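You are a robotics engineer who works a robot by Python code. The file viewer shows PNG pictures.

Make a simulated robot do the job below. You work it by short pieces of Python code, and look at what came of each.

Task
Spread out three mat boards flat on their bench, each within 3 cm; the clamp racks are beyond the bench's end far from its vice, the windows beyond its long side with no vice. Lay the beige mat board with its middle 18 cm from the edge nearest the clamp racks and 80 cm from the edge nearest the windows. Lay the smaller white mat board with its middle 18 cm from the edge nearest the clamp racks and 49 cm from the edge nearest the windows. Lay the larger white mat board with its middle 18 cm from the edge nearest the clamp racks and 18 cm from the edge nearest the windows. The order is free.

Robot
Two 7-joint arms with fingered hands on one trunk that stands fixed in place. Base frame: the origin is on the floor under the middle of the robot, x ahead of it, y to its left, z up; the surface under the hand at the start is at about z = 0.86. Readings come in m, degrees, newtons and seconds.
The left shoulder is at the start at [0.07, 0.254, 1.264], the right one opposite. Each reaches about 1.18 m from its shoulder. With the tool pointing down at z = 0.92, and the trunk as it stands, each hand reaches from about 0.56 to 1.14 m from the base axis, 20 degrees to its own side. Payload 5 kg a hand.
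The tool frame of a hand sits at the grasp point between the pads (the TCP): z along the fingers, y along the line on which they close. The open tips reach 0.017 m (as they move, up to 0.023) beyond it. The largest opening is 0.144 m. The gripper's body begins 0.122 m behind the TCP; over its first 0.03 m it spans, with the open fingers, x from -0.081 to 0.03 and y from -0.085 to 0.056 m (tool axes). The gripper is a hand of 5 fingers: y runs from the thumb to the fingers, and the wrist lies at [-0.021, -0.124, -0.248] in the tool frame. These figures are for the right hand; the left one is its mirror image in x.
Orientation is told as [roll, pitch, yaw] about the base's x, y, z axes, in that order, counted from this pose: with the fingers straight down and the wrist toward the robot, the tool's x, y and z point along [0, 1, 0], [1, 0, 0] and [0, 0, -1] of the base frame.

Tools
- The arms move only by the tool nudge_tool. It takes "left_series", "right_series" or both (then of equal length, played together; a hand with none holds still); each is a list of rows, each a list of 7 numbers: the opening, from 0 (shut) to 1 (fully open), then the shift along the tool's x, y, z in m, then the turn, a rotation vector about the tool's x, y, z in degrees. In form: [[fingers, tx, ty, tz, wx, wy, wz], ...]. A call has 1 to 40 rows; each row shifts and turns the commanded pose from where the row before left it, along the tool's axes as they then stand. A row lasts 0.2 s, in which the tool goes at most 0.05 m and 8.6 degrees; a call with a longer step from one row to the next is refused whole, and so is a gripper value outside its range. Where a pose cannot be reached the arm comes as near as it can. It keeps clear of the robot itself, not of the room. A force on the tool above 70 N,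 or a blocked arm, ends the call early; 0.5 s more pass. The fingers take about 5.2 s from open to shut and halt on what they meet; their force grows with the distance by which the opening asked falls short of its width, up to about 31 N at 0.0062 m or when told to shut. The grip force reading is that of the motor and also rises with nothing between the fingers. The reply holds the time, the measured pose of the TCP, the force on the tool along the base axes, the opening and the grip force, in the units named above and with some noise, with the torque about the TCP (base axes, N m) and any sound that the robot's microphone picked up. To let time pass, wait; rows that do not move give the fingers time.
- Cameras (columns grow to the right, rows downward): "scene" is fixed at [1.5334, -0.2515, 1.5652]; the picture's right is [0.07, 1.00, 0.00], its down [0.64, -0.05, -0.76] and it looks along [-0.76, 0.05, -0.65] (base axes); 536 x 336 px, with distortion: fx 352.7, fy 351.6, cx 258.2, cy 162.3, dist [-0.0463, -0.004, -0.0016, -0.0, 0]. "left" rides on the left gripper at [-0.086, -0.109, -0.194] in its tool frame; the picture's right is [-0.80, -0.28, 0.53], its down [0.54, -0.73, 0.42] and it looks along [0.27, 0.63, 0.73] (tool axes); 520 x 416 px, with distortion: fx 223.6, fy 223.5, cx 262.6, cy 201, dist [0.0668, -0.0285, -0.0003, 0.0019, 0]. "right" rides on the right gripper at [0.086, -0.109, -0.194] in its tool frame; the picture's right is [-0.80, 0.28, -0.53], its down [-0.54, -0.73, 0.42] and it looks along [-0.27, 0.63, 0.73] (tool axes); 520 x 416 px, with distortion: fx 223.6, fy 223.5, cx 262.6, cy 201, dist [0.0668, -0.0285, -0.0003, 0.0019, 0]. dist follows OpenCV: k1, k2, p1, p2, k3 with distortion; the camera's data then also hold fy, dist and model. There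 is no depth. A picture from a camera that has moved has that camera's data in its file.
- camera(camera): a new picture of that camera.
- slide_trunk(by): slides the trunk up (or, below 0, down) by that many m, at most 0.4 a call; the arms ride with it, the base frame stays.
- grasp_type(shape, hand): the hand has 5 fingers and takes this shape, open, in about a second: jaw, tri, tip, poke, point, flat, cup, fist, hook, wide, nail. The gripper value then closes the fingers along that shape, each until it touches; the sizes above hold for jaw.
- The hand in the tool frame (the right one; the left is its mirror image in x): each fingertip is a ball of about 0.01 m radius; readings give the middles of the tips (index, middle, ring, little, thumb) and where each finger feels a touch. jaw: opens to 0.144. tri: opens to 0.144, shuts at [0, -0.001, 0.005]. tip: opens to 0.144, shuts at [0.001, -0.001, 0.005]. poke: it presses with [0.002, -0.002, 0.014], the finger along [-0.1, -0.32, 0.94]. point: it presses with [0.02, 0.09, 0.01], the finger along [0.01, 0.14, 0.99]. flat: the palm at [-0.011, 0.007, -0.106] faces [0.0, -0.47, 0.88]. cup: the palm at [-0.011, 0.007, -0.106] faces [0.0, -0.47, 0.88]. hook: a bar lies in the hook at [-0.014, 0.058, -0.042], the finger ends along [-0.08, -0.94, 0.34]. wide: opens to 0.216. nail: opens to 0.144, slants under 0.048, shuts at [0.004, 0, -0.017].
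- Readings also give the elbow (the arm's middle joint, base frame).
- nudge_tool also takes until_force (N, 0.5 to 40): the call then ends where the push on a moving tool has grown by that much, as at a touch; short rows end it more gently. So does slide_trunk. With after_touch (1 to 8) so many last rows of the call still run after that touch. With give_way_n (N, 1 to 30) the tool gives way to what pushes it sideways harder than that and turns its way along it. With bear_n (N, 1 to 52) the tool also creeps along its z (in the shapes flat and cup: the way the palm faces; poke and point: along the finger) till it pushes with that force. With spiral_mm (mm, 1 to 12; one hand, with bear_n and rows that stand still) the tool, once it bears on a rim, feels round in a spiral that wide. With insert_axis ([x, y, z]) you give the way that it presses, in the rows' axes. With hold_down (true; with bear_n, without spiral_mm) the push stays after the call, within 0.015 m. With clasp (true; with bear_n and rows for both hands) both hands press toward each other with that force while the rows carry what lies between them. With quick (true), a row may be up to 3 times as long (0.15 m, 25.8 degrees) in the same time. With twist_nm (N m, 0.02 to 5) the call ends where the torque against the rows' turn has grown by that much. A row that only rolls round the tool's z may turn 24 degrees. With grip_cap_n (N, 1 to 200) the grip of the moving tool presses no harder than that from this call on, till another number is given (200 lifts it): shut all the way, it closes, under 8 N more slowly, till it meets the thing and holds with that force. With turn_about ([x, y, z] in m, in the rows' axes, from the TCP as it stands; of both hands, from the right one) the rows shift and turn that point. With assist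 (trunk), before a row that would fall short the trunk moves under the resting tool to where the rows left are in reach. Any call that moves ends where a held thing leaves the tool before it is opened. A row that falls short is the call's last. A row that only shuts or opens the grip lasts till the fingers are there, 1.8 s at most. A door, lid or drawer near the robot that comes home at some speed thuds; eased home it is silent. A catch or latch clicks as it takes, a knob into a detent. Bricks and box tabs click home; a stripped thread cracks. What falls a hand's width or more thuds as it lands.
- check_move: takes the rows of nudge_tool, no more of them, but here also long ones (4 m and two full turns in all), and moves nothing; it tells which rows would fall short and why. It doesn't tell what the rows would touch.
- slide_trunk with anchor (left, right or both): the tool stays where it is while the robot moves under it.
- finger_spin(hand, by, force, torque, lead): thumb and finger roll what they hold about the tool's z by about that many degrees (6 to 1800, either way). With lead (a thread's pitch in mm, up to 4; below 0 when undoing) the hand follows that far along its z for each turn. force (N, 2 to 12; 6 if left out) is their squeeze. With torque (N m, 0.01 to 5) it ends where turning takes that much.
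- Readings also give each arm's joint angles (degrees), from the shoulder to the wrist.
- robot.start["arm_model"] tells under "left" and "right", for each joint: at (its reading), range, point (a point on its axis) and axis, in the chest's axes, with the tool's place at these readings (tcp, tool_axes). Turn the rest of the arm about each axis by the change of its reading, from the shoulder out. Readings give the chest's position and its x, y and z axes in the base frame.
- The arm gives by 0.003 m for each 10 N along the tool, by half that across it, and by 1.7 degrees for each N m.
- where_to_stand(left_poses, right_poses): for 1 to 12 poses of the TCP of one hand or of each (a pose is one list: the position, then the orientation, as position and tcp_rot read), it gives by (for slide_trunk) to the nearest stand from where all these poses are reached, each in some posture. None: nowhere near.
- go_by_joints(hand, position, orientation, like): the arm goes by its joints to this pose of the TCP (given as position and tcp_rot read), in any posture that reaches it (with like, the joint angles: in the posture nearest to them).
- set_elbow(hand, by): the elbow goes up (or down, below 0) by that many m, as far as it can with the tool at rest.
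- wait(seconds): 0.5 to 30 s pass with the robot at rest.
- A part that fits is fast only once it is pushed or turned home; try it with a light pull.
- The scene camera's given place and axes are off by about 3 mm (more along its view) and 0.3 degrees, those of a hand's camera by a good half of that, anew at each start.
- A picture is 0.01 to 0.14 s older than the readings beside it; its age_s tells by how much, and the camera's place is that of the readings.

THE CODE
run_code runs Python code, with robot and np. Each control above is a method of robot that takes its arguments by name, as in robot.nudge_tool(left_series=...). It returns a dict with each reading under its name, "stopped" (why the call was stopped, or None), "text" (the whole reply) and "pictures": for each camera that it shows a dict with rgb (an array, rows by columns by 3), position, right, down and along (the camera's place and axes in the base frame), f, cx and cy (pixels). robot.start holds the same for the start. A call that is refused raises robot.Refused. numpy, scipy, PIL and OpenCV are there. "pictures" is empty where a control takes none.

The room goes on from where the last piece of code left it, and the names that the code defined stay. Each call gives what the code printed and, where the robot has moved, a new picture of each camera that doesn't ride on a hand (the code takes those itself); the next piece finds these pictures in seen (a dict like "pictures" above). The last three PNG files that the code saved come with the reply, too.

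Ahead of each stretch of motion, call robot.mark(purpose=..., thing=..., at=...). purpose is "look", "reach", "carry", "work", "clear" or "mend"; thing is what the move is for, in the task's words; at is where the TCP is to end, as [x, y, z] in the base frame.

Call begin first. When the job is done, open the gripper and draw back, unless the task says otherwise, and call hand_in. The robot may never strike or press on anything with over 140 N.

Request:
begin()

```text
The code runs in /workdir/runs/start0.
t: 0.0
left_position: [0.8145, 0.0797, 1.0501]
left_tcp_rot: [0.1, 0.1, 0.1]
left_ft_force: [0.2, -0.1, 0.0]
left_torque: [0.04, 0.01, 0.01]
left_gripper_width: 0.1435
left_grip_force: 0.1
left_shape: jaw
left_fingertips: [[-0.0087, 0.081, 0.0052], [0.0164, 0.0817, 0.0054], [0.0388, 0.0826, -0.0001], [0.0611, 0.0796, -0.0257], [-0.001, -0.0829, 0.0036]]
left_joint angles: [63.5, 23.6, -48.6, 100.0, 35.3, -99.6, 49.3]
left_elbow: [0.4721, 0.419, 1.0912]
right_position: [0.6004, -0.5227, 1.0222]
right_tcp_rot: [0.1, 0.1, 0.1]
right_ft_force: [0.8, 0.4, 0.5]
right_torque: [0.01, 0.03, 0.01]
right_gripper_width: 0.1438
right_grip_force: 0.0
right_shape: jaw
right_fingertips: [[0.0094, 0.0814, 0.005], [-0.0166, 0.082, 0.0057], [-0.0385, 0.0831, 0.0001], [-0.0608, 0.0803, -0.0263], [-0.0006, -0.0827, 0.0036]]
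right_joint angles: [37.6, 95.8, -39.1, 123.0, 71.8, -54.8, 36.7]
right_elbow: [0.0749, -0.7218, 1.2979]
trunk travel left (down, up): [-0.361, 0.579]
chest position: [0.006, -0.0031, 1.2633]
chest axes: [[1.0, 0.0004, -0.005], [-0.0004, 1.0, 0.002], [0.005, -0.002, 1.0]]
at 0 s; pictures: scene
```

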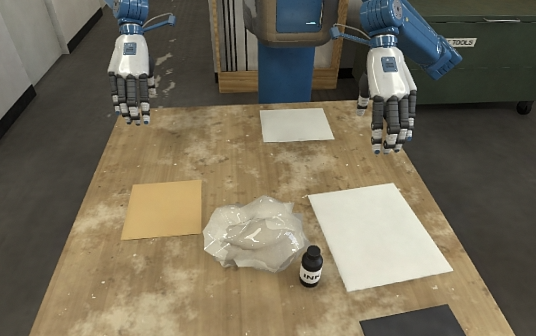

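```python
from PIL import Image
import cv2
def save(p,name,s=2):
    im=Image.fromarray(p['rgb']); im=im.resize((im.width*s,im.height*s),Image.LANCZOS); im.save(name)
P={}
for c in ['scene','left','right']:
    r=robot.camera(camera=c); P[c]=r['pictures'][c]; save(P[c],c+'.png',3 if c=='scene' else 2)
    print({k:v for k,v in P[c].items() if k!='rgb'})
print(robot.start.keys())
print(robot.start['arm_model'])
```

```text
{'position': array([ 1.5334, -0.2515,  1.5652]), 'right': array([0.0711, 0.9975, 0.    ]), 'down': array([ 0.6442, -0.0459, -0.7635]), 'along': array([-0.7615,  0.0543, -0.6458]), 'f': 352.7, 'cx': 258.2, 'cy': 162.3, 'fy': 351.6, 'dist': array([-0.0463, -0.004 , -0.0016, -0.    ,  0.    ]), 'model': 'radial', 'age_s': 0.075}
{'position': array([ 0.7048, -0.008 ,  1.2452]), 'right': array([-0.284 , -0.7961, -0.5343]), 'down': array([-0.7259,  0.5426, -0.4226]), 'along': array([ 0.6264,  0.2679, -0.732 ]), 'f': 223.6, 'cx': 262.6, 'cy': 201.0, 'fy': 223.5, 'dist': array([ 0.0668, -0.0285, -0.0003,  0.0019,  0.    ]), 'model': 'radial', 'age_s': 0.032}
{'position': array([ 0.4931, -0.4381,  1.2163]), 'right': array([ 0.2852, -0.797 ,  0.5324]), 'down': array([-0.726 , -0.5424, -0.4228]), 'along': array([ 0.6257, -0.266 , -0.7333]), 'f': 223.6, 'cx': 262.6, 'cy': 201.0, 'fy': 223.5, 'dist': array([ 0.0668, -0.0285, -0.0003,  0.0019,  0.    ]), 'model': 'radial', 'age_s': 0.022}
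dict_keys(['stopped', 'text', 't', 'left_position', 'left_tcp_rot', 'left_ft_force', 'left_torque', 'left_gripper_width', 'left_grip_force', 'left_shape', 'left_fingertips', 'left_joint angles', 'left_elbow', 'right_position', 'right_tcp_rot', 'right_ft_force', 'right_torque', 'right_gripper_width', 'right_grip_force', 'right_shape', 'right_fingertips', 'right_joint angles', 'right_elbow', 'trunk travel left (down, up)', 'chest position', 'chest axes', 'pictures', 'arm_model'])
{'left': {'at': [63.51, 23.61, -48.62, 100.04, 35.31, -99.56, 49.31], 'range': [[-66.0, 170.0], [-23.0, 147.0], [-147.0, 147.0], [2.0, 144.0], [-164.0, 164.0], [-115.0, 115.0], [-172.0, 172.0]], 'point': [[0.0637, 0.1742, 0.0004], [0.0637, 0.2563, 0.0002], [0.1791, 0.3124, -0.0567], [0.4682, 0.4191, -0.1732], [0.5567, 0.3257, -0.1118], [0.677, 0.1066, 0.0425], [0.7105, 0.1065, -0.0011]], 'axis': [[0.0, -1.0, 0.002], [0.4415, 0.0018, 0.8972], [-0.8222, -0.3996, 0.4054], [-0.0938, -0.6073, -0.7889], [-0.4095, 0.7458, -0.5254], [-0.601, -0.6538, -0.4596], [-0.6088, 0.002, 0.7933]], 'slides': [False, False, False, False, False, False, False], 'tcp': [0.8035, 0.0846, -0.2045], 'tool_axes': [[-0.0008, 1.0, -0.0031], [1.0, 0.0008, 0.0088], [0.0088, -0.0031, -1.0]]}, 'right': {'at': [37.58, 95.77, -39.08, 122.97, 71.84, -54.8, 36.67], 'range': [[-66.0, 170.0], [-23.0, 147.0], [-147.0, 147.0], [2.0, 144.0], [-164.0, 164.0], [-115.0, 115.0], [-172.0, 172.0]], 'point': [[0.0637, -0.1691, 0.0011], [0.0637, -0.2512, 0.0013], [0.055, -0.3908, 0.0127], [0.0699, -0.719, 0.0387], [0.2075, -0.682, 0.0325], [0.4633, -0.5386, 0.0149], [0.4968, -0.5388, -0.0288]], 'axis': [[0.0, -1.0, 0.002], [-0.7894, -0.0012, -0.6138], [-0.0617, -0.9948, 0.0813], [0.0237, 0.08, 0.9965], [0.8707, 0.4881, -0.0599], [0.4741, -0.8009, 0.3658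], [0.6087, -0.0021, -0.7934]], 'slides': [False, False, False, False, False, False, False], 'tcp': [0.5898, -0.518, -0.2323], 'tool_axes': [[-0.0004, 1.0, -0.0029], [1.0, 0.0004, 0.0086], [0.0086, -0.0029, -1.0]]}}
at 0 s; pictures: scene.png, left.png, right.png
```

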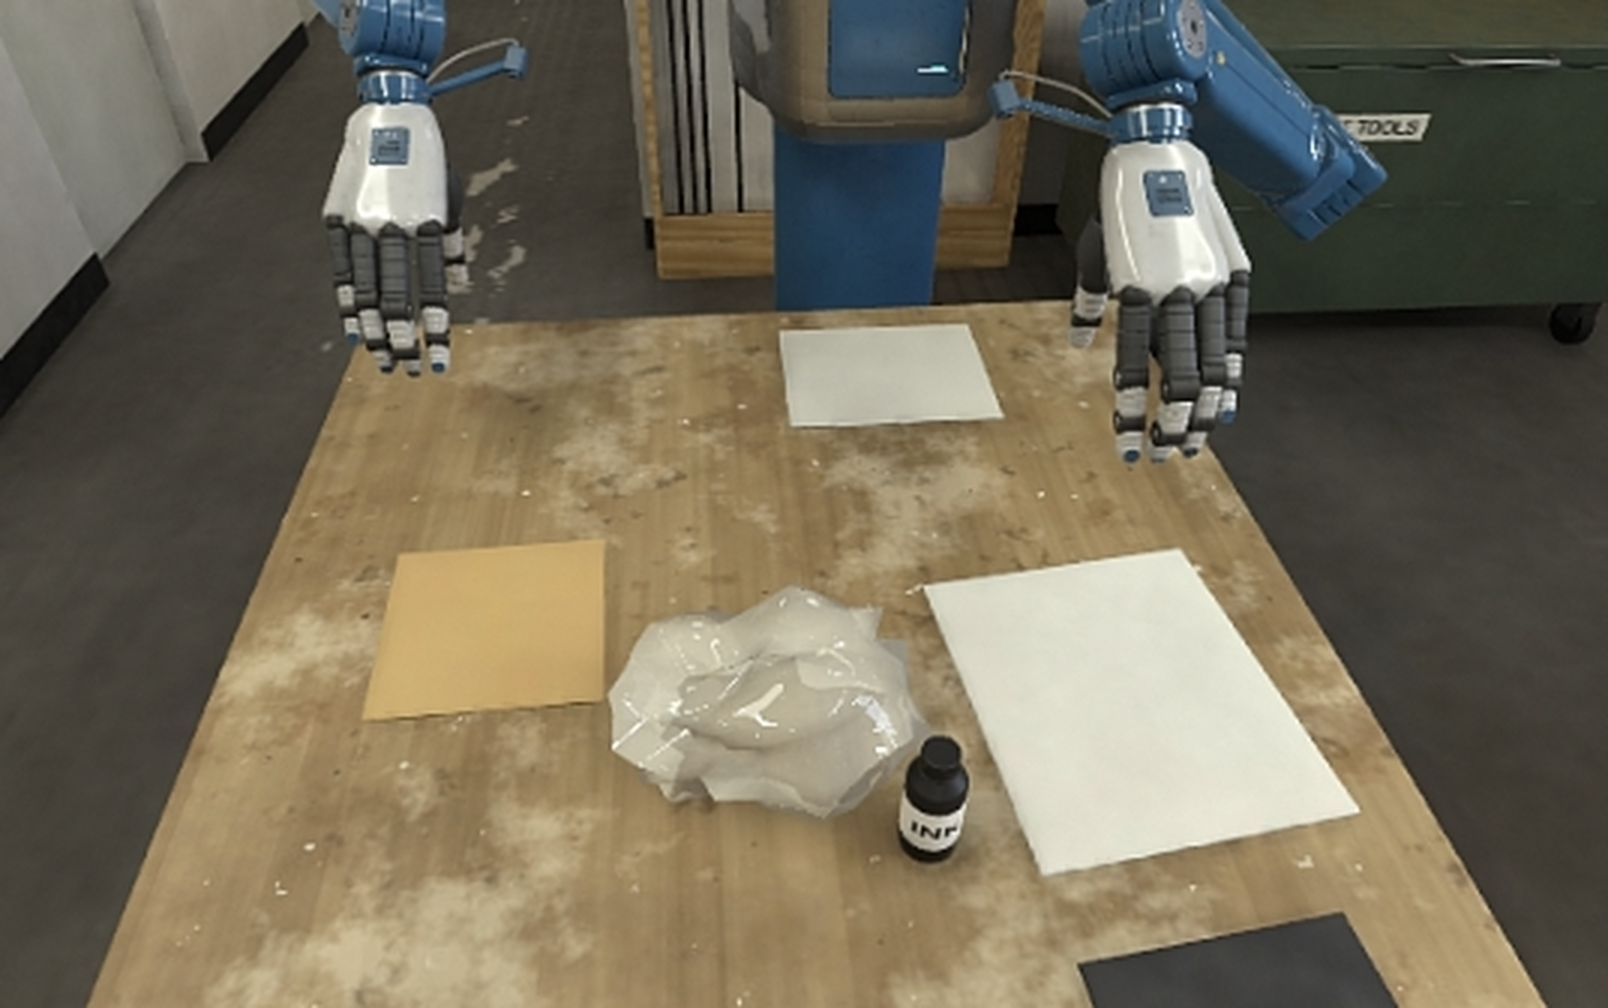

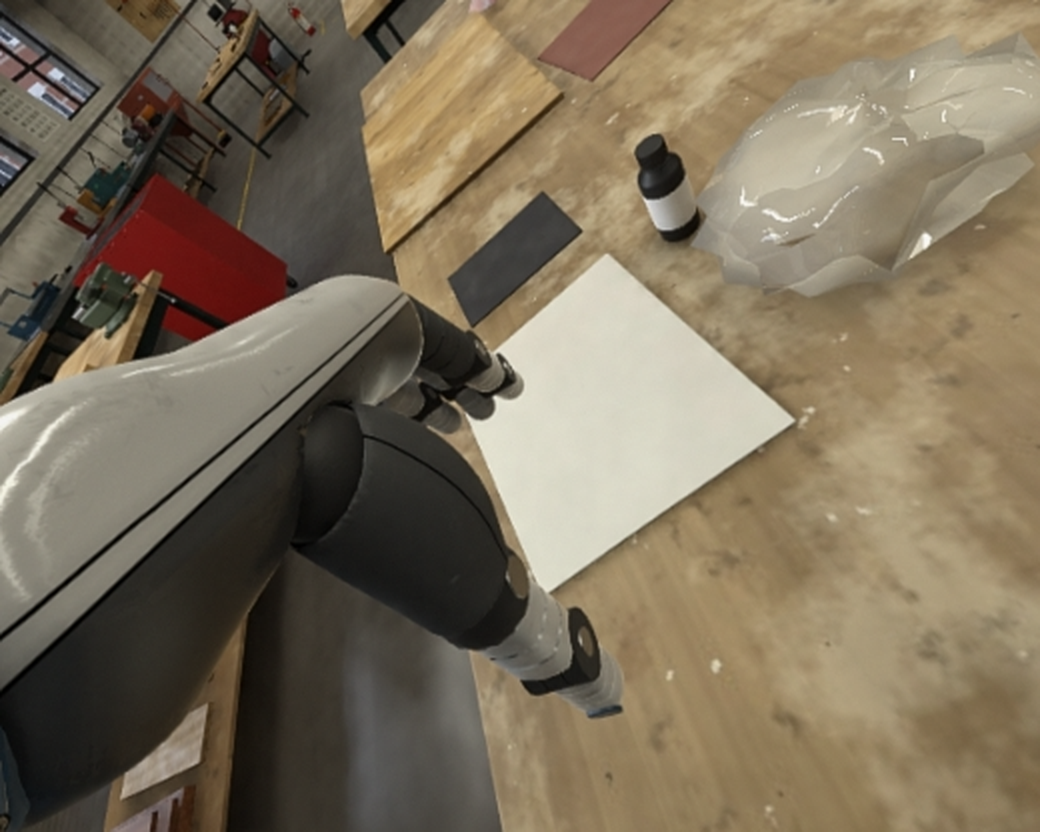

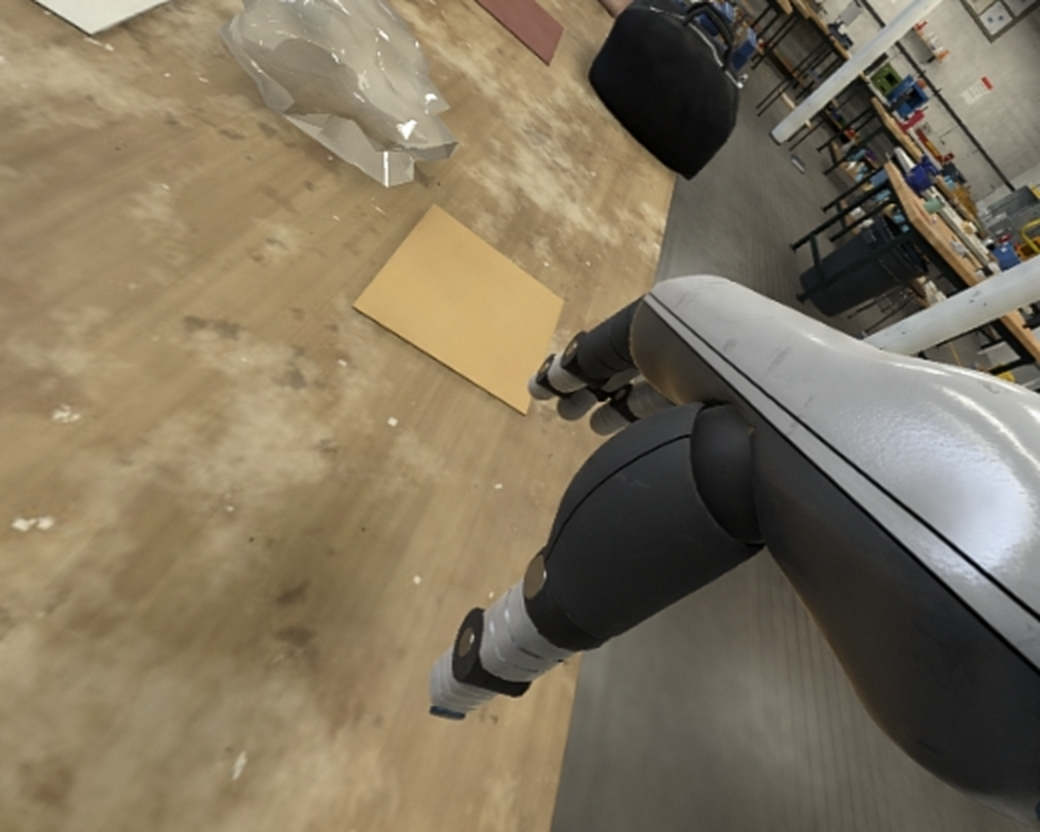

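```python
def K(p): return np.array([[p['f'],0,p['cx']],[0,p['fy'],p['cy']],[0,0,1.]])
def Rm(p): return np.array([p['right'],p['down'],p['along']])
def ray(p,uv):
    uv=np.array(uv,float).reshape(-1,1,2)
    n=cv2.undistortPointsIter(uv,K(p),np.array(p['dist']),None,None,(3,100,1e-9)).reshape(-1,2)
    return np.c_[n,np.ones(len(n))]@Rm(p)
def bp(p,uv,z=0.86):
    d=ray(p,uv); t=(z-p['position'][2])/d[:,2]
    return p['position']+d*t[:,None]
def proj(p,X):
    X=np.array(X,float).reshape(-1,3); c=(X-p['position'])@Rm(p).T
    x=c[:,0]/c[:,2]; y=c[:,1]/c[:,2]; r2=x*x+y*y; k1,k2,p1,p2,k3=p['dist']
    s=1+k1*r2+k2*r2*r2
    xd=x*s+2*p1*x*y+p2*(r2+2*x*x); yd=y*s+p1*(r2+2*y*y)+2*p2*x*y
    u=np.c_[p['f']*xd+p['cx'],p['fy']*yd+p['cy']]
    u[(c[:,2]<=0.01)|(r2>2.9)]=-1000
    return u
def ortho(p,x0=0.2,x1=1.5,y0=-0.8,y1=0.5,res=0.0015,z=0.86,grid=True):
    xs=np.arange(x1,x0,-res); ys=np.arange(y1,y0,-res)
    Y,X=np.meshgrid(ys,xs)
    uv=proj(p,np.c_[X.ravel(),Y.ravel(),np.full(X.size,z)]).astype(np.float32)
    im=cv2.remap(p['rgb'],uv[:,0].reshape(X.shape),uv[:,1].reshape(X.shape),cv2.INTER_CUBIC)
    im=np.ascontiguousarray(im)
    if grid:
        for x in np.arange(np.ceil(x0*10)/10,x1,0.1):
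            r=int(round((x1-x)/res)); cv2.putText(im,'%.1f'%x,(2,r),0,0.4,(255,0,0),1)
            for y in np.arange(np.ceil(y0*10)/10,y1,0.1):
                c=int(round((y1-y)/res)); cv2.drawMarker(im,(c,r),(0,0,255),0,5,1)
        for y in np.arange(np.ceil(y0*10)/10,y1,0.1):
            c=int(round((y1-y)/res)); cv2.putText(im,'%.1f'%y,(c-10,12),0,0.4,(255,0,0),1)
    return im
Image.fromarray(ortho(P['scene'])).save('o1.png')
Image.fromarray(ortho(P['left'],x1=3.2,y0=-1.2,y1=0.8,res=0.003)).save('o2.png')
Image.fromarray(ortho(P['right'],x1=3.2,y0=-1.2,y1=0.8,res=0.003)).save('o3.png')
```

```text
at 0 s; pictures: o1.png, o2.png, o3.png
```

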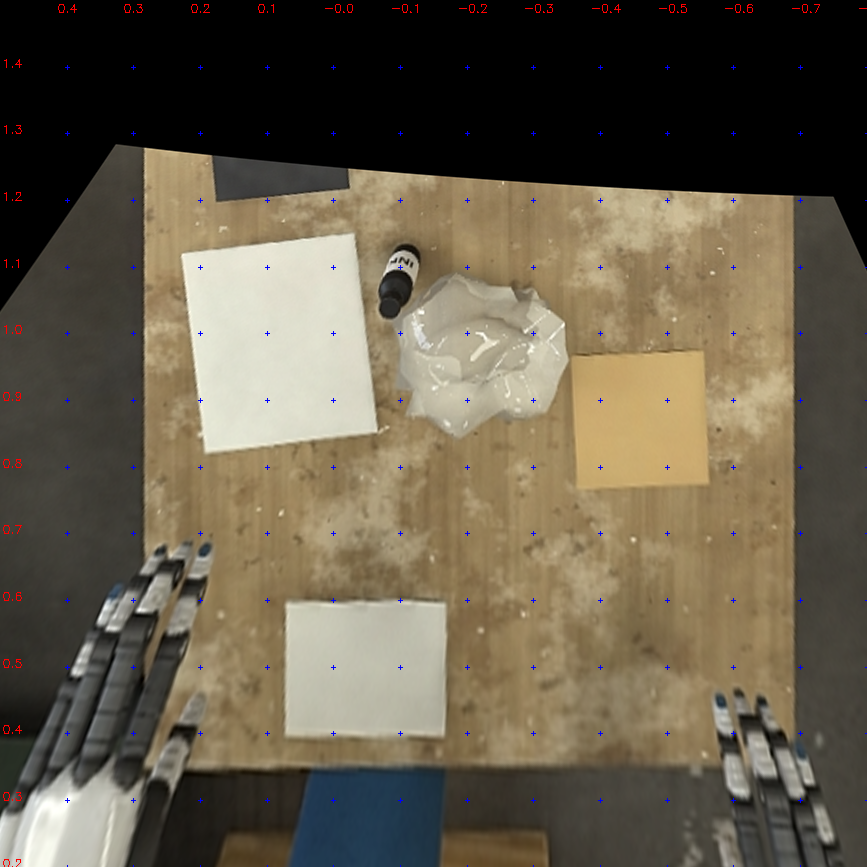

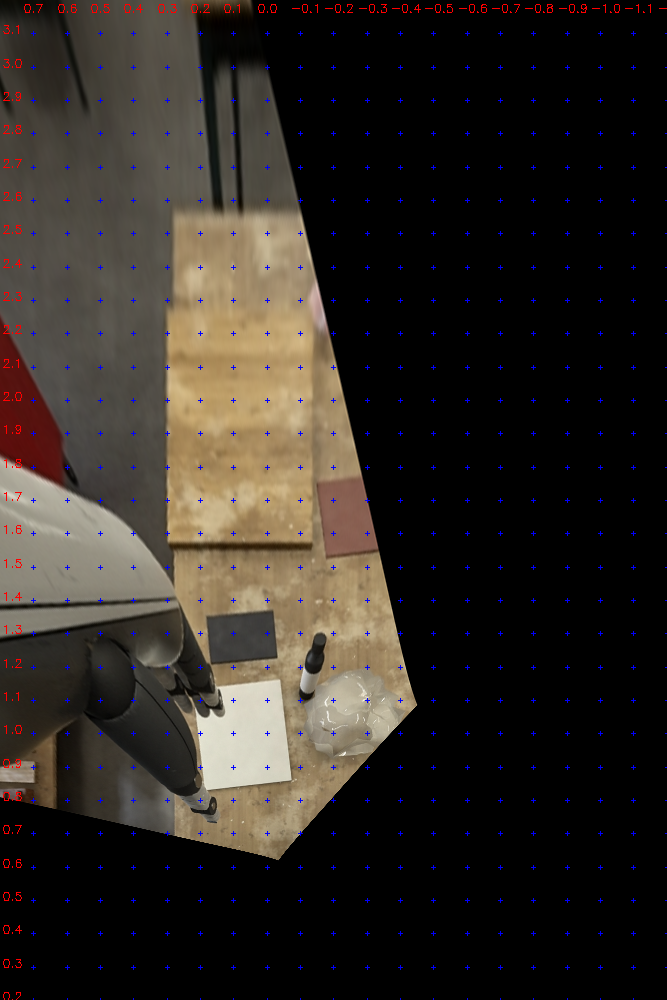

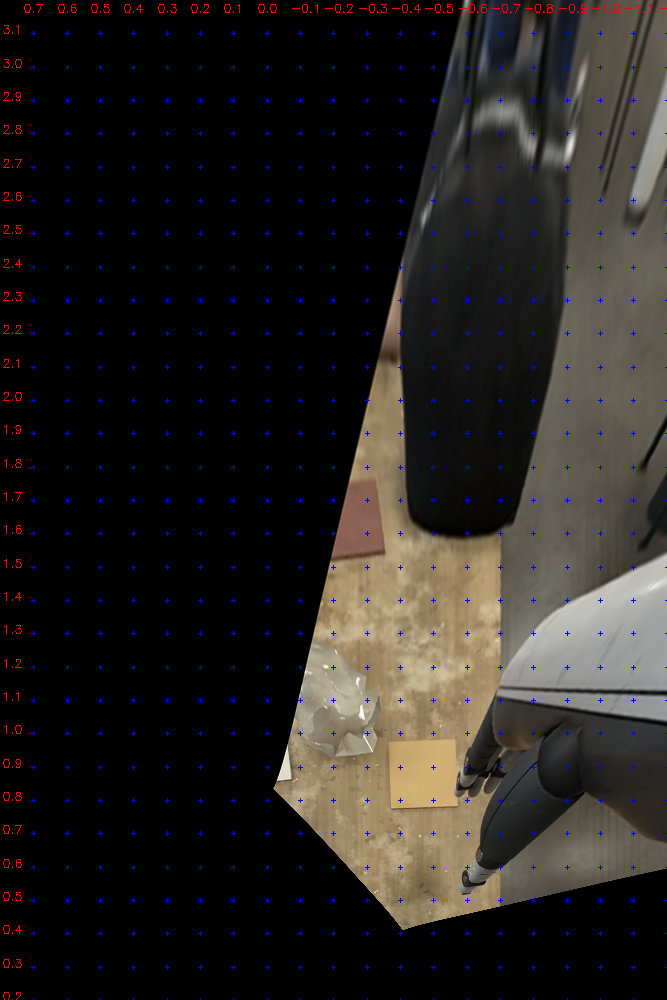

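```python
def crop(p,box,name,s=6):
    im=Image.fromarray(p['rgb']).crop(box); im.resize((im.width*s,im.height*s),Image.BICUBIC).save(name)
crop(P['right'],(280,0,440,110),'c1.png',7)
crop(P['left'],(0,0,260,180),'c2.png',4)
from scipy.ndimage import map_coordinates
def edge_fit(p,A,B,z=0.86,w=0.015,n=40,trim=0.1):
    A=np.array(A,float);B=np.array(B,float); d=(B-A)/np.linalg.norm(B-A); nn=np.array([-d[1],d[0]])
    im=p['rgb'].astype(float); pts=[]
    ss=np.linspace(-w,w,61)
    for t in np.linspace(trim,1-trim,n):
        c=A+(B-A)*t; prof=0
        for dd in (-0.002,0,0.002):
            X=c+dd*d+ss[:,None]*nn; uv=proj(p,np.c_[X,np.full(len(X),z)])
            prof=prof+np.stack([map_coordinates(im[...,k],[uv[:,1],uv[:,0]],order=1) for k in range(3)],1)
        from scipy.ndimage import gaussian_filter1d
        g=np.linalg.norm(gaussian_filter1d(prof,4,axis=0,order=1,mode='nearest'),axis=1)
        pts.append((t*np.linalg.norm(B-A),ss[np.argmax(g)]))
    pts=np.array(pts); m=np.abs(pts[:,1]-np.median(pts[:,1]))<0.008
    for it in range(5):
        co=np.polyfit(pts[m,0],pts[m,1],1); r=pts[:,1]-np.polyval(co,pts[:,0]); m=np.abs(r)<max(0.001,2*np.std(r[m]))
    L=np.linalg.norm(B-A)
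    return A+nn*np.polyval(co,0),B+nn*np.polyval(co,L),np.std(r[m]),m.mean()
def isect(a,b,c,d):
    t=np.linalg.solve(np.c_[b-a,c-d],c-a); return a+(b-a)*t[0]
def quad(p,C,z=0.862,**k):
    C=[np.array(c,float) for c in C]
    E=[edge_fit(p,C[i],C[(i+1)%4],z,**k) for i in range(4)]
    Q=np.array([isect(E[i-1][0],E[i-1][1],E[i][0],E[i][1]) for i in range(4)])
    return Q
def o2w(c,r): return (1.5-r*0.0015,0.5-c*0.0015)
S=P['scene']
B0={}
for n,C in dict(large=[(182,254),(354,233),(377,431),(205,453)],small=[(286,602),(446,602),(445,737),(286,737)],beige=[(572,355),(703,351),(709,484),(578,489)]).items():
    Q=quad(S,[o2w(*c) for c in C]); B0[n]=Q
    print(n,Q.round(4).tolist(),Q.mean(0).round(4),np.linalg.norm(Q-np.roll(Q,1,0),axis=1).round(3))
print('near',edge_fit(S,(0.35,0.2),(0.35,-0.55)))
print('left',edge_fit(S,(0.72,0.285),(1.25,0.285)))
print('right',edge_fit(S,(0.45,-0.692),(1.2,-0.692)))
print('L left',edge_fit(P['left'],(0.71,0.28),(0.79,0.28)),edge_fit(P['left'],(1.42,0.28),(1.54,0.28)))
print('R right',edge_fit(P['right'],(0.48,-0.70),(0.65,-0.70)),edge_fit(P['right'],(1.2,-0.70),(1.55,-0.70)))
print('L corners',bp(P['left'],np.array([(608,254),(795,421),(549,592)])/2-0.25,0.862))
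print('R corners',bp(P['right'],np.array([(434,205),(564,300),(526,414),(354,306),(90,33)])/2-0.25,0.862))
```

```text
large [[1.1213, 0.2274], [1.1525, -0.031], [0.8544, -0.0667], [0.8225, 0.192]] [0.9876 0.0804] [0.301 0.26  0.3   0.261]
small [[0.6001, 0.0707], [0.6022, -0.1689], [0.4008, -0.1678], [0.398, 0.0725]] [ 0.5003 -0.0484] [0.202 0.24  0.201 0.24 ]
beige [[0.9674, -0.3551], [0.9758, -0.554], [0.7775, -0.5617], [0.7688, -0.3655]] [ 0.8724 -0.4591] [0.199 0.199 0.198 0.196]
near (array([0.3482253, 0.2      ]), array([ 0.35388669, -0.55      ]), np.float64(0.0017266329176319304), np.float64(0.975))
left (array([0.72      , 0.28430412]), array([1.25      , 0.28444588]), np.float64(0.0002885275096544386), np.float64(1.0))
right (array([ 0.45      , -0.69069436]), array([ 1.2       , -0.68955564]), np.float64(0.0002483387582250767), np.float64(1.0))
L left (array([0.71      , 0.27783841]), array([0.79      , 0.27791159]), np.float64(0.0002158119838719326), np.float64(1.0)) (array([1.42      , 0.27653579]), array([1.54      , 0.28068971]), np.float64(0.0008196044098665442), np.float64(0.95))
R right (array([ 0.48      , -0.69980187]), array([ 0.65      , -0.69858312]), np.float64(0.00023043437243605843), np.float64(0.625)) (array([ 1.2       , -0.70017122]), array([ 1.55      , -0.70049046]), np.float64(0.0005829394081261572), np.float64(0.95))
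L corners [[ 1.15644932 -0.03879955  0.862     ]
 [ 0.85963698 -0.0723582   0.862     ]
 [ 0.83057864  0.17803782  0.862     ]]
R corners [[ 0.97003757 -0.36688199  0.862     ]
 [ 0.98176827 -0.5639276   0.862     ]
 [ 0.78233068 -0.57170315  0.862     ]
 [ 0.77482638 -0.37397998  0.862     ]
 [ 0.86231557 -0.07445642  0.862     ]]
at 0 s; pictures: c1.png, c2.png
```

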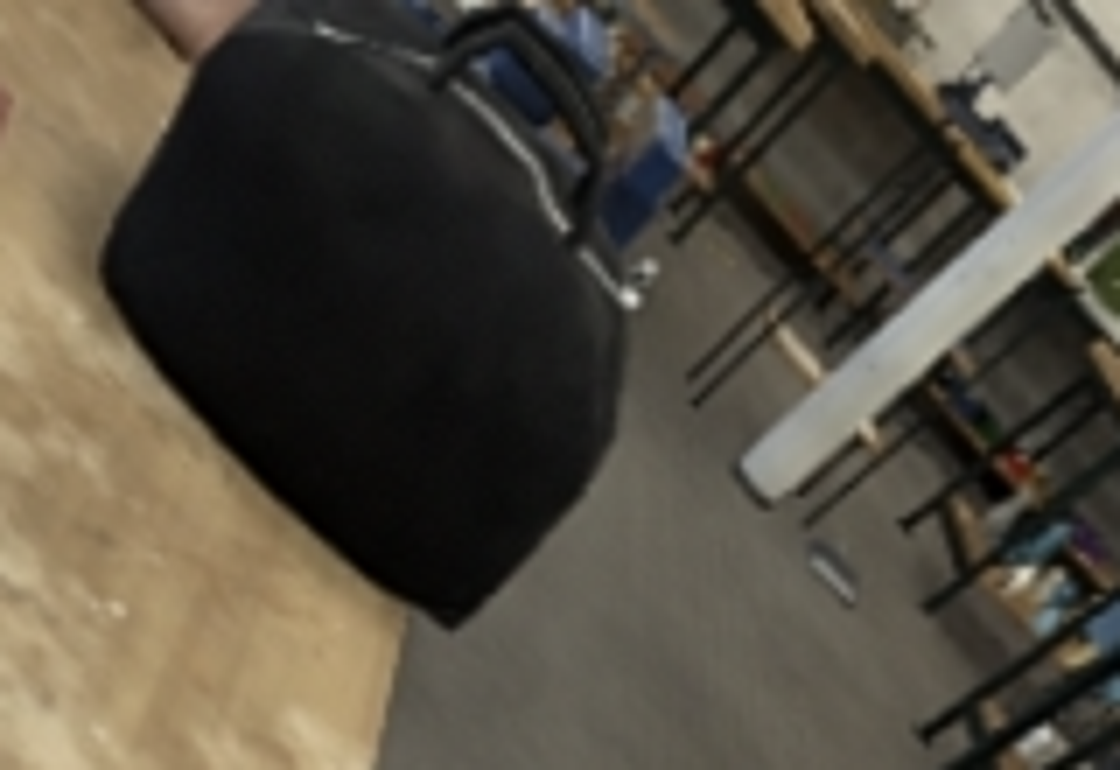

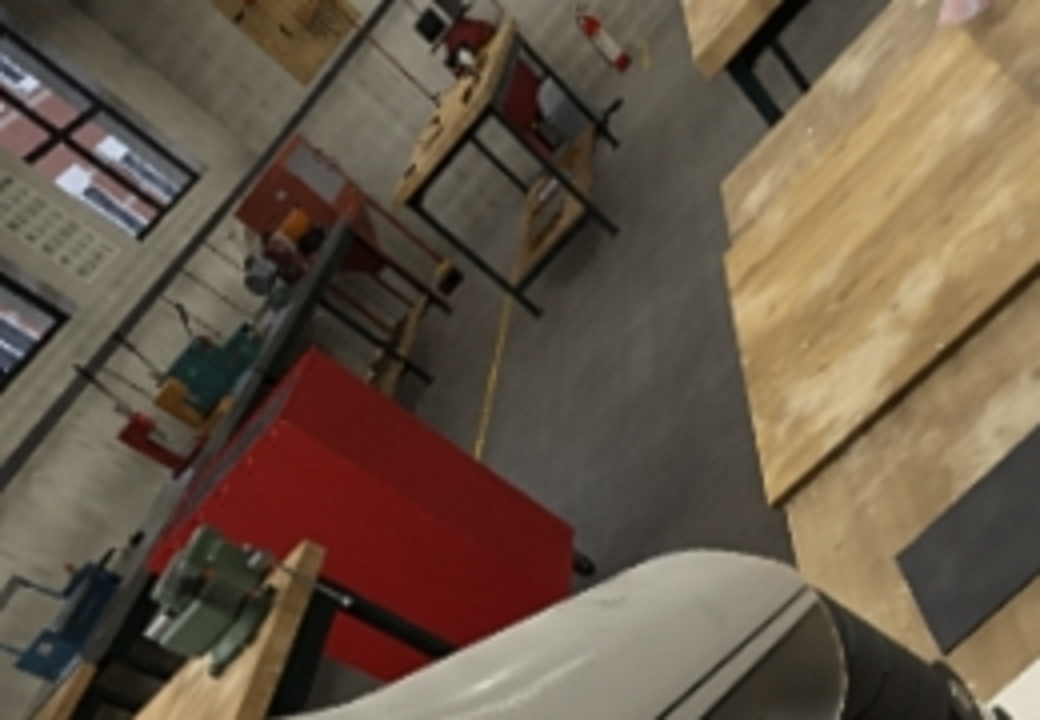

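```python
from scipy.spatial.transform import Rotation as Rot, Slerp
R0=np.array([[0,1,0],[1,0,0],[0,0,-1.]]).T
def Rof(rpy): return Rot.from_euler('xyz',rpy,degrees=True).as_matrix()@R0
st=robot.start
def pose(h): return np.array(st[h+'_position'],float),Rof(st[h+'_tcp_rot'])
def rows_from(p,R,poses):
    rows=[]
    for g,q,Q in poses:
        rows.append([float(np.clip(g,0,1))]+list(R.T@(np.array(q)-p))+list(Rot.from_matrix(R.T@Q).as_rotvec(degrees=True)))
        p,R=np.array(q,float),Q
    return [[float(v) for v in r] for r in rows]
def chk(h,L):
    p,R=pose(h)
    r=robot.check_move(**{h+'_series':rows_from(p,R,[(0.6,q,Rof(e)) for q,e in L])}); print(h,r['text'])
    return r
z=0.885
r=chk('right',[((0.877,-0.467,0.93),(0,0,0)),((0.877,-0.467,z),(0,0,0)),((0.538,-0.524,z),(0,0,0)),((0.538,-0.524,0.94),(0,0,0)),((0.505,-0.056,0.94),(0,0,0)),((0.505,-0.056,z),(0,0,0)),((0.536,-0.213,z),(0,0,0))])
r=chk('right',[((0.877,-0.467,0.93),(0,0,0)),((0.877,-0.467,z),(0,0,0)),((0.538,-0.524,z),(0,0,0)),((0.538,-0.524,0.94),(0,0,0)),((0.505,-0.056,0.94),(0,0,45)),((0.505,-0.056,z),(0,0,45)),((0.536,-0.213,z),(0,0,45))])
r=chk('left',[((0.993,0.073,0.93),(0,0,7)),((0.993,0.073,z),(0,0,7)),((0.7,0.09,z),(0,0,0)),((0.535,0.097,z),(0,0,0))])
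print(r.keys())
```

```text
right right hand would fall short: row 5, 6 (row 5: joint 4 at its end (1 is at the shoulder); short by 0.258 m and 0.0 degrees; another posture of the arm reaches the last pose; with assist the robot looks for a place from which the rows are in reach)
right fingertips at the last pose, as now bent (base frame): [[0.616, -0.203, 0.881], [0.617, -0.228, 0.88], [0.618, -0.251, 0.886], [0.615, -0.273, 0.912], [0.452, -0.211, 0.883]]
right every row is in reach
right fingertips at the last pose, as now bent (base frame): [[0.586, -0.148, 0.881], [0.604, -0.165, 0.88], [0.621, -0.181, 0.886], [0.635, -0.198, 0.912], [0.476, -0.27, 0.883]]
left every row is in reach
left fingertips at the last pose, as now bent (base frame): [[0.615, 0.09, 0.881], [0.616, 0.115, 0.88], [0.617, 0.138, 0.886], [0.614, 0.16, 0.912], [0.451, 0.099, 0.883]]
dict_keys(['stopped', 'text', 'every row is in reach', 'left fingertips at the last pose, as now bent (base frame)', 'pictures'])
at 0 s; pictures: scene
```

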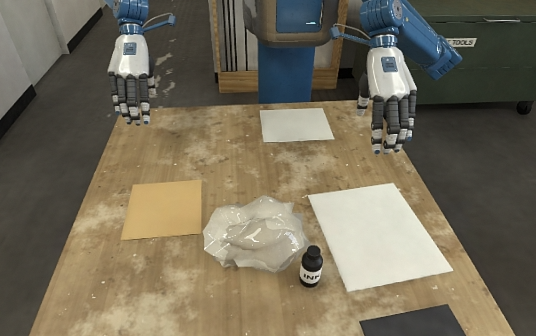

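```python
def show(h):
    print('t',st['t'],'stopped',st['stopped'])
    for k in ['position','tcp_rot','ft_force','torque','gripper_width','fingertips','elbow','joint angles']: print(' ',k,st[h+'_'+k])
def go(h,poses,**k):
    global st
    p,R=pose(h)
    st=robot.nudge_tool(**{h+'_series':rows_from(p,R,poses)},**k)
    return st
def bez(C,n=400):
    from math import comb
    C=np.array(C,float); t=np.linspace(0,1,n)[:,None]; m=len(C)-1
    return sum(comb(m,i)*t**i*(1-t)**(m-i)*C[i] for i in range(m+1))
def path(h,ctrl,rpy,g0,g1,n,gfrac=0.85):
    p,R=pose(h); X=bez([p]+list(ctrl)); s=np.r_[0,np.cumsum(np.linalg.norm(np.diff(X,axis=0),axis=1))]; s/=s[-1]
    sl=Slerp([0,1],Rot.from_matrix([R,Rof(rpy)])); out=[]
    for i in range(1,n+1):
        t=i/n; u=0.5-0.5*np.cos(np.pi*t); u=0.75*u+0.25*t
        out.append((g0+(g1-g0)*min(1,t/gfrac),np.array([np.interp(u,s,X[:,k]) for k in range(3)]),sl(min(u,1)).as_matrix()))
    return out
G=0.6
robot.mark(purpose='reach',thing='beige mat board',at=[0.876,-0.467,0.885])
go('right',path('right',[(0.85,-0.472,1.0),(0.876,-0.467,0.905)],(0,0,2),1,G,13))
show('right')
pr=robot.camera(camera='right')['pictures']['right']; save(pr,'right.png')
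```

```text
t 3.9 stopped None
  position [0.8743, -0.4662, 0.9066]
  tcp_rot [0.0, 0.0, 2.0]
  ft_force [-0.6, 0.2, 0.3]
  torque [0.01, -0.01, -0.02]
  gripper_width 0.0856
  fingertips [[0.0079, 0.0529, 0.0056], [-0.0147, 0.0548, 0.0063], [-0.039, 0.0554, -0.0002], [-0.0594, 0.0519, -0.0147], [-0.0003, -0.0532, 0.0041]]
  elbow [0.3312, -0.6024, 1.0906]
  joint angles [51.6, 51.0, -42.7, 82.9, 53.1, -65.8, 19.0]
at 4 s; pictures: scene, right.png
```

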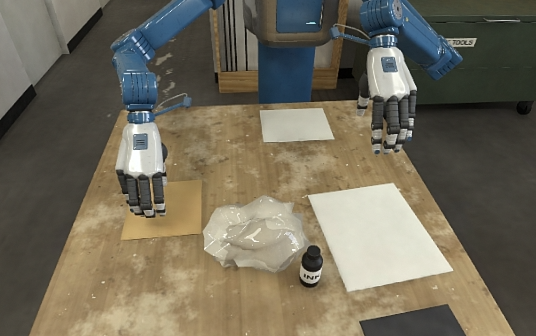

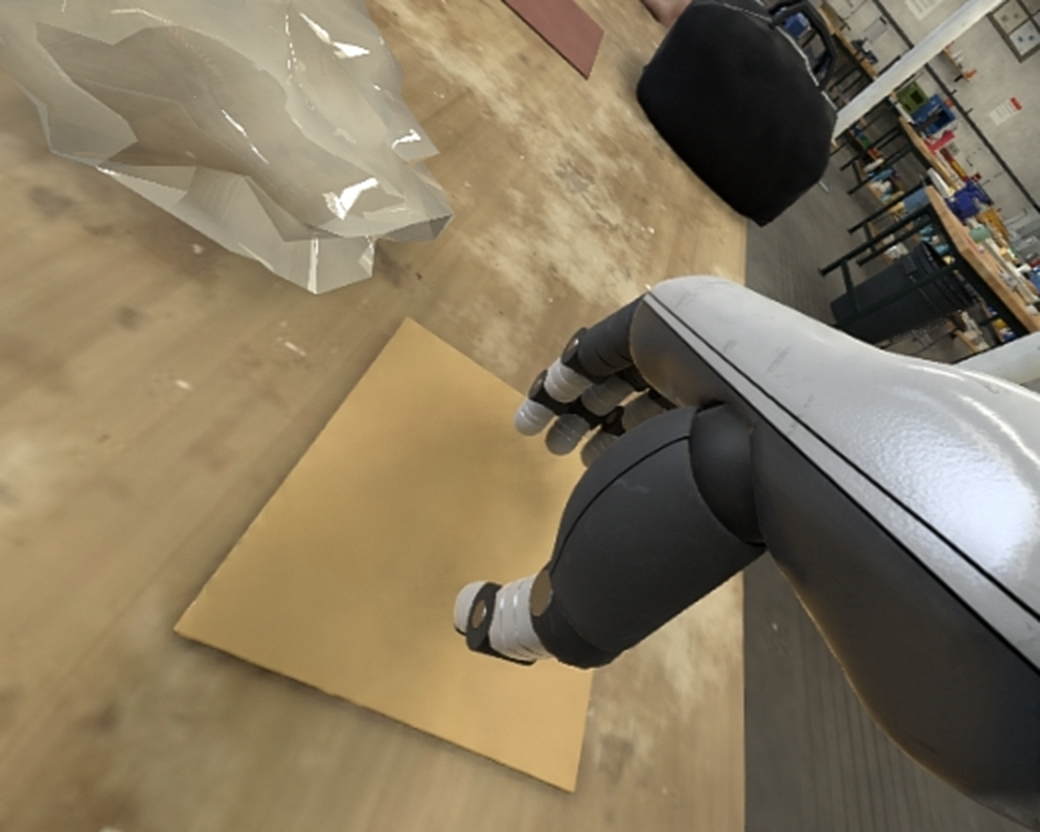

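```python
print(bp(pr,np.array([(409,317),(174,629),(574,792)])/2-0.25,0.862))
def line(h,q,rpy,g,n):
    p,R=pose(h); sl=Slerp([0,1],Rot.from_matrix([R,Rof(rpy)]))
    return [(g,p+(np.array(q)-p)*i/n,sl(min(1,2*i/n)).as_matrix()) for i in range(1,n+1)]
go('right',line('right',(0.876,-0.467,0.868),(0,-0.9,2),G,12),until_force=4)
print(st['text'])
```

```text
[[ 0.97343859 -0.36450463  0.862     ]
 [ 0.77334868 -0.37088686  0.862     ]
 [ 0.78063539 -0.5715494   0.862     ]]
t: 6.5
left_position: [0.8148, 0.0795, 1.0499]
left_tcp_rot: [0.1, 0.1, 0.1]
left_ft_force: [-0.3, 0.8, -0.4]
left_torque: [-0.02, 0.01, 0.01]
left_gripper_width: 0.1435
left_grip_force: 0.1
left_shape: jaw
left_fingertips: [[-0.0087, 0.081, 0.0052], [0.0164, 0.0817, 0.0054], [0.0388, 0.0826, -0.0001], [0.0611, 0.0796, -0.0257], [-0.001, -0.0829, 0.0036]]
left_joint angles: [63.5, 23.6, -48.7, 100.2, 35.2, -99.7, 49.4]
left_elbow: [0.4742, 0.4187, 1.0887]
right_position: [0.8759, -0.4665, 0.8813]
right_tcp_rot: [0.1, -0.6, 1.9]
right_ft_force: [0.3, 0.2, 1.0]
right_torque: [0.01, 0.04, 0.05]
right_gripper_width: 0.0857
right_grip_force: 0.1
right_shape: jaw
right_fingertips: [[0.0079, 0.0529, 0.0056], [-0.0147, 0.0548, 0.0063], [-0.039, 0.0554, -0.0002], [-0.0594, 0.0519, -0.0147], [0.0002, -0.0553, 0.0045]]
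right_touch: [-, -, -, -, [0.0049, -0.0611, 0.0172]]
right_joint angles: [49.6, 50.6, -42.7, 82.2, 51.9, -63.0, 19.0]
right_elbow: [0.3302, -0.5982, 1.0773]
right joints allow a turn about the tool's z of: [140.0, -90.0]
trunk travel left (down, up): [-0.362, 0.578]
chest position: [0.0088, -0.0016, 1.2646]
chest axes: [[1.0, 0.0, -0.0064], [0.0, 1.0, 0.0016], [0.0064, -0.0016, 1.0]]
stopped in row 11 (right hand): the force on the tool changed by as much as was asked; the commanded pose now lies on the row's line, as far along as the tool got
at 6 s; pictures: scene
```

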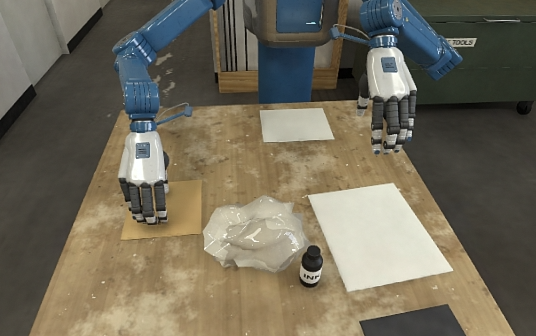

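```python
robot.mark(purpose='carry',thing='beige mat board',at=[0.536,-0.524,0.879])
p,R=pose('right')
d=np.array([-0.339,-0.057,0])
Rq=Rof((0,0,2))
poses=[(G,p,Rq)]*4+[(G,p+d*u,Rq) for u in (0.015,0.05,0.1,0.15,0.2,0.24,0.26)]
go('right',poses,bear_n=6)
print(st['text'][st['text'].find('right_position'):])
pr=robot.camera(camera='right')['pictures']['right']; save(pr,'right.png')
```

```text
right_position: [0.7898, -0.483, 0.8798]
right_tcp_rot: [-0.3, -0.9, 1.9]
right_ft_force: [0.8, 0.4, 5.4]
right_torque: [0.03, -0.31, 0.02]
right_gripper_width: 0.086
right_grip_force: 0.2
right_shape: jaw
right_fingertips: [[0.0074, 0.0541, 0.0052], [-0.0153, 0.0538, 0.0056], [-0.039, 0.0554, -0.0002], [-0.0594, 0.0519, -0.0147], [0.0002, -0.0553, 0.0045]]
right_touch: [[0.0136, 0.0576, 0.0169], [-0.01, 0.0532, 0.0169], -, -, -]
right_joint angles: [40.2, 61.0, -39.7, 96.8, 52.8, -61.4, 25.6]
right_elbow: [0.2505, -0.6496, 1.091]
right joints allow a turn about the tool's z of: [160.0, -170.0]
trunk travel left (down, up): [-0.362, 0.578]
chest position: [0.0076, -0.0028, 1.2641]
chest axes: [[1.0, 0.0001, -0.0056], [-0.0001, 1.0, 0.0014], [0.0056, -0.0014, 1.0]]
at 9 s; pictures: scene, right.png
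```

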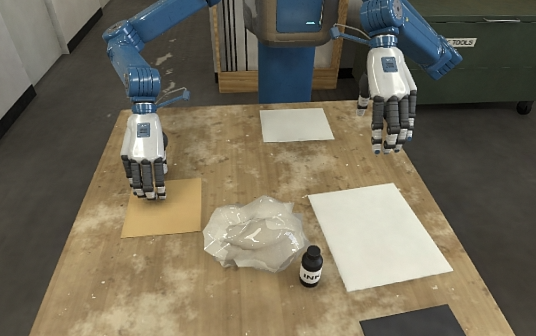

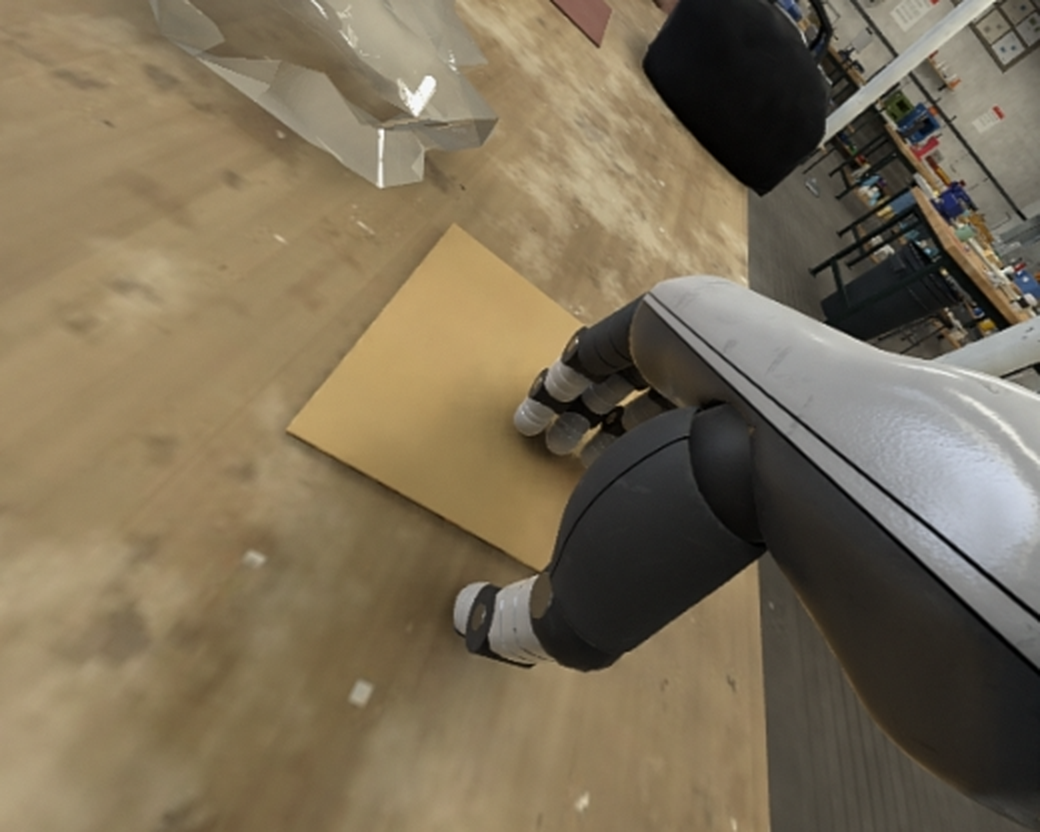

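```python
print(bp(pr,np.array([(454,223),(287,430)])/2-0.25,0.863))
S=seen['scene']
crop(S,(110,140,220,250),'c1.png',8)
crop(pr,(210,160,340,350),'c2.png',5)
z=0.85
r=chk('right',[((0.70,-0.47,0.905),(0,0,0)),((0.70,-0.47,z),(0,-8,0)),((0.55,-0.5,z),(0,-8,0)),((0.36,-0.524,z),(0,-8,0))])
r=chk('right',[((0.70,-0.47,0.905),(0,0,0)),((0.70,-0.47,z),(0,0,0)),((0.55,-0.5,z),(0,0,0)),((0.36,-0.524,z),(0,0,0))])
r=chk('right',[((0.72,-0.54,0.905),(0,0,30)),((0.72,-0.54,z),(0,-8,30)),((0.55,-0.57,z),(0,-8,30)),((0.38,-0.6,z),(0,-8,30)),((0.38,-0.6,z+0.05),(0,-8,30)),((0.46,-0.21,z+0.05),(0,-8,70)),((0.46,-0.21,z),(0,-8,70)),((0.49,-0.37,z),(0,-8,70))])
for yaw in (0,-20,-40):
    o=0.15*np.array([np.cos(np.radians(yaw)),np.sin(np.radians(yaw)),0])
    r=chk('left',[(np.array(q)-o,(0,-8,yaw)) for q in [(0.96,0.075,0.9),(0.96,0.075,z),(0.75,0.085,z),(0.6,0.09,z),(0.5,0.1,z)]])
```

```text
[[ 0.96480514 -0.36523235  0.863     ]
 [ 0.76639834 -0.37227466  0.863     ]]
right every row is in reach
right fingertips at the last pose, as now bent (base frame): [[0.412, -0.515, 0.852], [0.412, -0.538, 0.852], [0.412, -0.562, 0.857], [0.407, -0.582, 0.872], [0.304, -0.524, 0.839]]
right every row is in reach
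right fingertips at the last pose, as now bent (base frame): [[0.412, -0.515, 0.845], [0.412, -0.538, 0.845], [0.413, -0.562, 0.85], [0.41, -0.582, 0.865], [0.303, -0.524, 0.847]]
right every row is in reach
right fingertips at the last pose, as now bent (base frame): [[0.498, -0.316, 0.852], [0.52, -0.323, 0.852], [0.543, -0.331, 0.856], [0.56, -0.343, 0.871], [0.469, -0.42, 0.838]]
left left hand would fall short: row 4, 5 (row 4: joint 4 at its end (1 is at the shoulder); short by 0.036 m and 0.0 degrees; the last pose is in reach with the trunk moved by 0.15 m; with assist the robot looks for a place from which the rows are in reach)
left fingertips at the last pose, as now bent (base frame): [[0.429, 0.093, 0.858], [0.431, 0.118, 0.857], [0.431, 0.141, 0.863], [0.424, 0.163, 0.888], [0.267, 0.102, 0.837]]
left left hand would fall short: row 4, 5 (row 4: joint 4 at its end (1 is at the shoulder); short by 0.045 m and 0.0 degrees; the last pose is in reach with the trunk moved by 0.15 m; with assist the robot looks for a place from which the rows are in reach)
left fingertips at the last pose, as now bent (base frame): [[0.43, 0.117, 0.858], [0.44, 0.14, 0.857], [0.448, 0.162, 0.863], [0.449, 0.185, 0.888], [0.281, 0.181, 0.837]]
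left left hand would fall short: row 5 (row 5: joint 4 at its end (1 is at the shoulder); short by 0.085 m and 0.0 degrees; the last pose is in reach with the trunk moved by 0.1 m; with assist the robot looks for a place from which the rows are in reach)
left fingertips at the last pose, as now bent (base frame): [[0.44, 0.139, 0.858], [0.457, 0.158, 0.857], [0.472, 0.175, 0.863], [0.481, 0.197, 0.888], [0.321, 0.251, 0.837]]
at 9 s; pictures: scene, c1.png, c2.png
```

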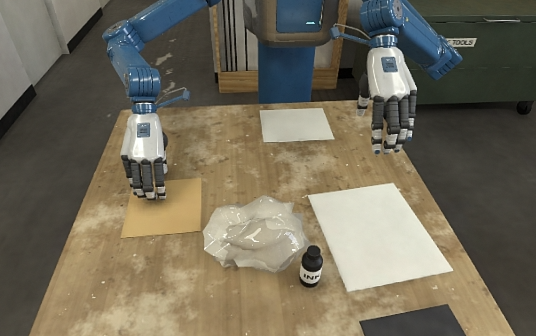

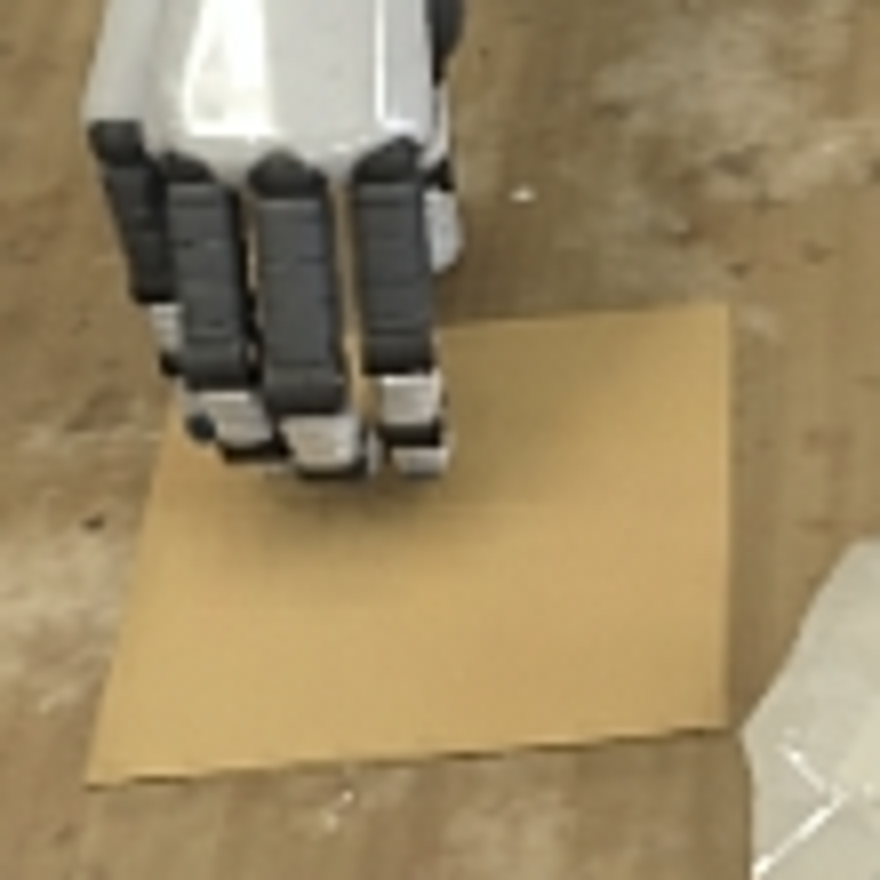

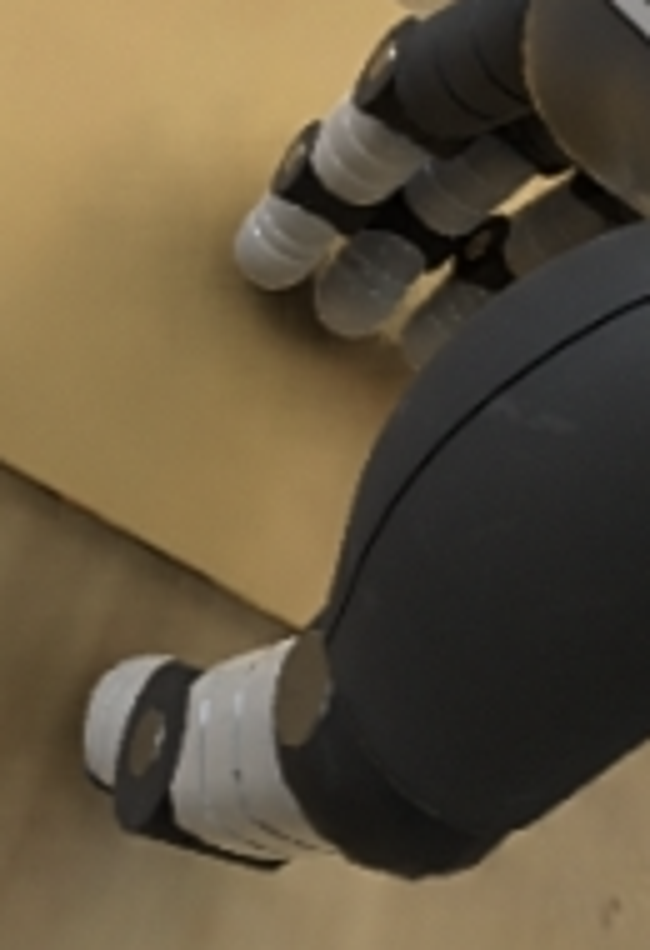

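```python
robot.mark(purpose='mend',thing='beige mat board',at=[0.70,-0.47,0.905])
go('right',path('right',[(0.79,-0.483,0.912),(0.70,-0.47,0.908)],(0,0,2),G,G,6))
st=robot.grasp_type(shape='flat',hand='right')
print(st['text'][st['text'].find('right_position'):])
pr=robot.camera(camera='right')['pictures']['right']; save(pr,'right.png')
```

```text
right_position: [0.6997, -0.4694, 0.9046]
right_tcp_rot: [0.3, 0.6, 1.9]
right_ft_force: [0.7, 0.5, -0.1]
right_torque: [0.0, -0.01, 0.0]
right_gripper_width: 0.1362
right_grip_force: 0.0
right_shape: flat
right_fingertips: [[0.0159, 0.1351, -0.0323], [-0.0146, 0.1476, -0.0249], [-0.0456, 0.129, -0.0238], [-0.0756, 0.101, -0.0434], [0.0637, 0.0771, -0.0657]]
right_joint angles: [33.4, 71.5, -36.8, 111.4, 55.5, -62.1, 34.1]
right_elbow: [0.1858, -0.6924, 1.1362]
trunk travel left (down, up): [-0.362, 0.578]
chest position: [0.0076, -0.0032, 1.264]
chest axes: [[1.0, 0.0, -0.0056], [0.0, 1.0, 0.0018], [0.0056, -0.0018, 1.0]]
at 12 s; pictures: scene, right.png
```

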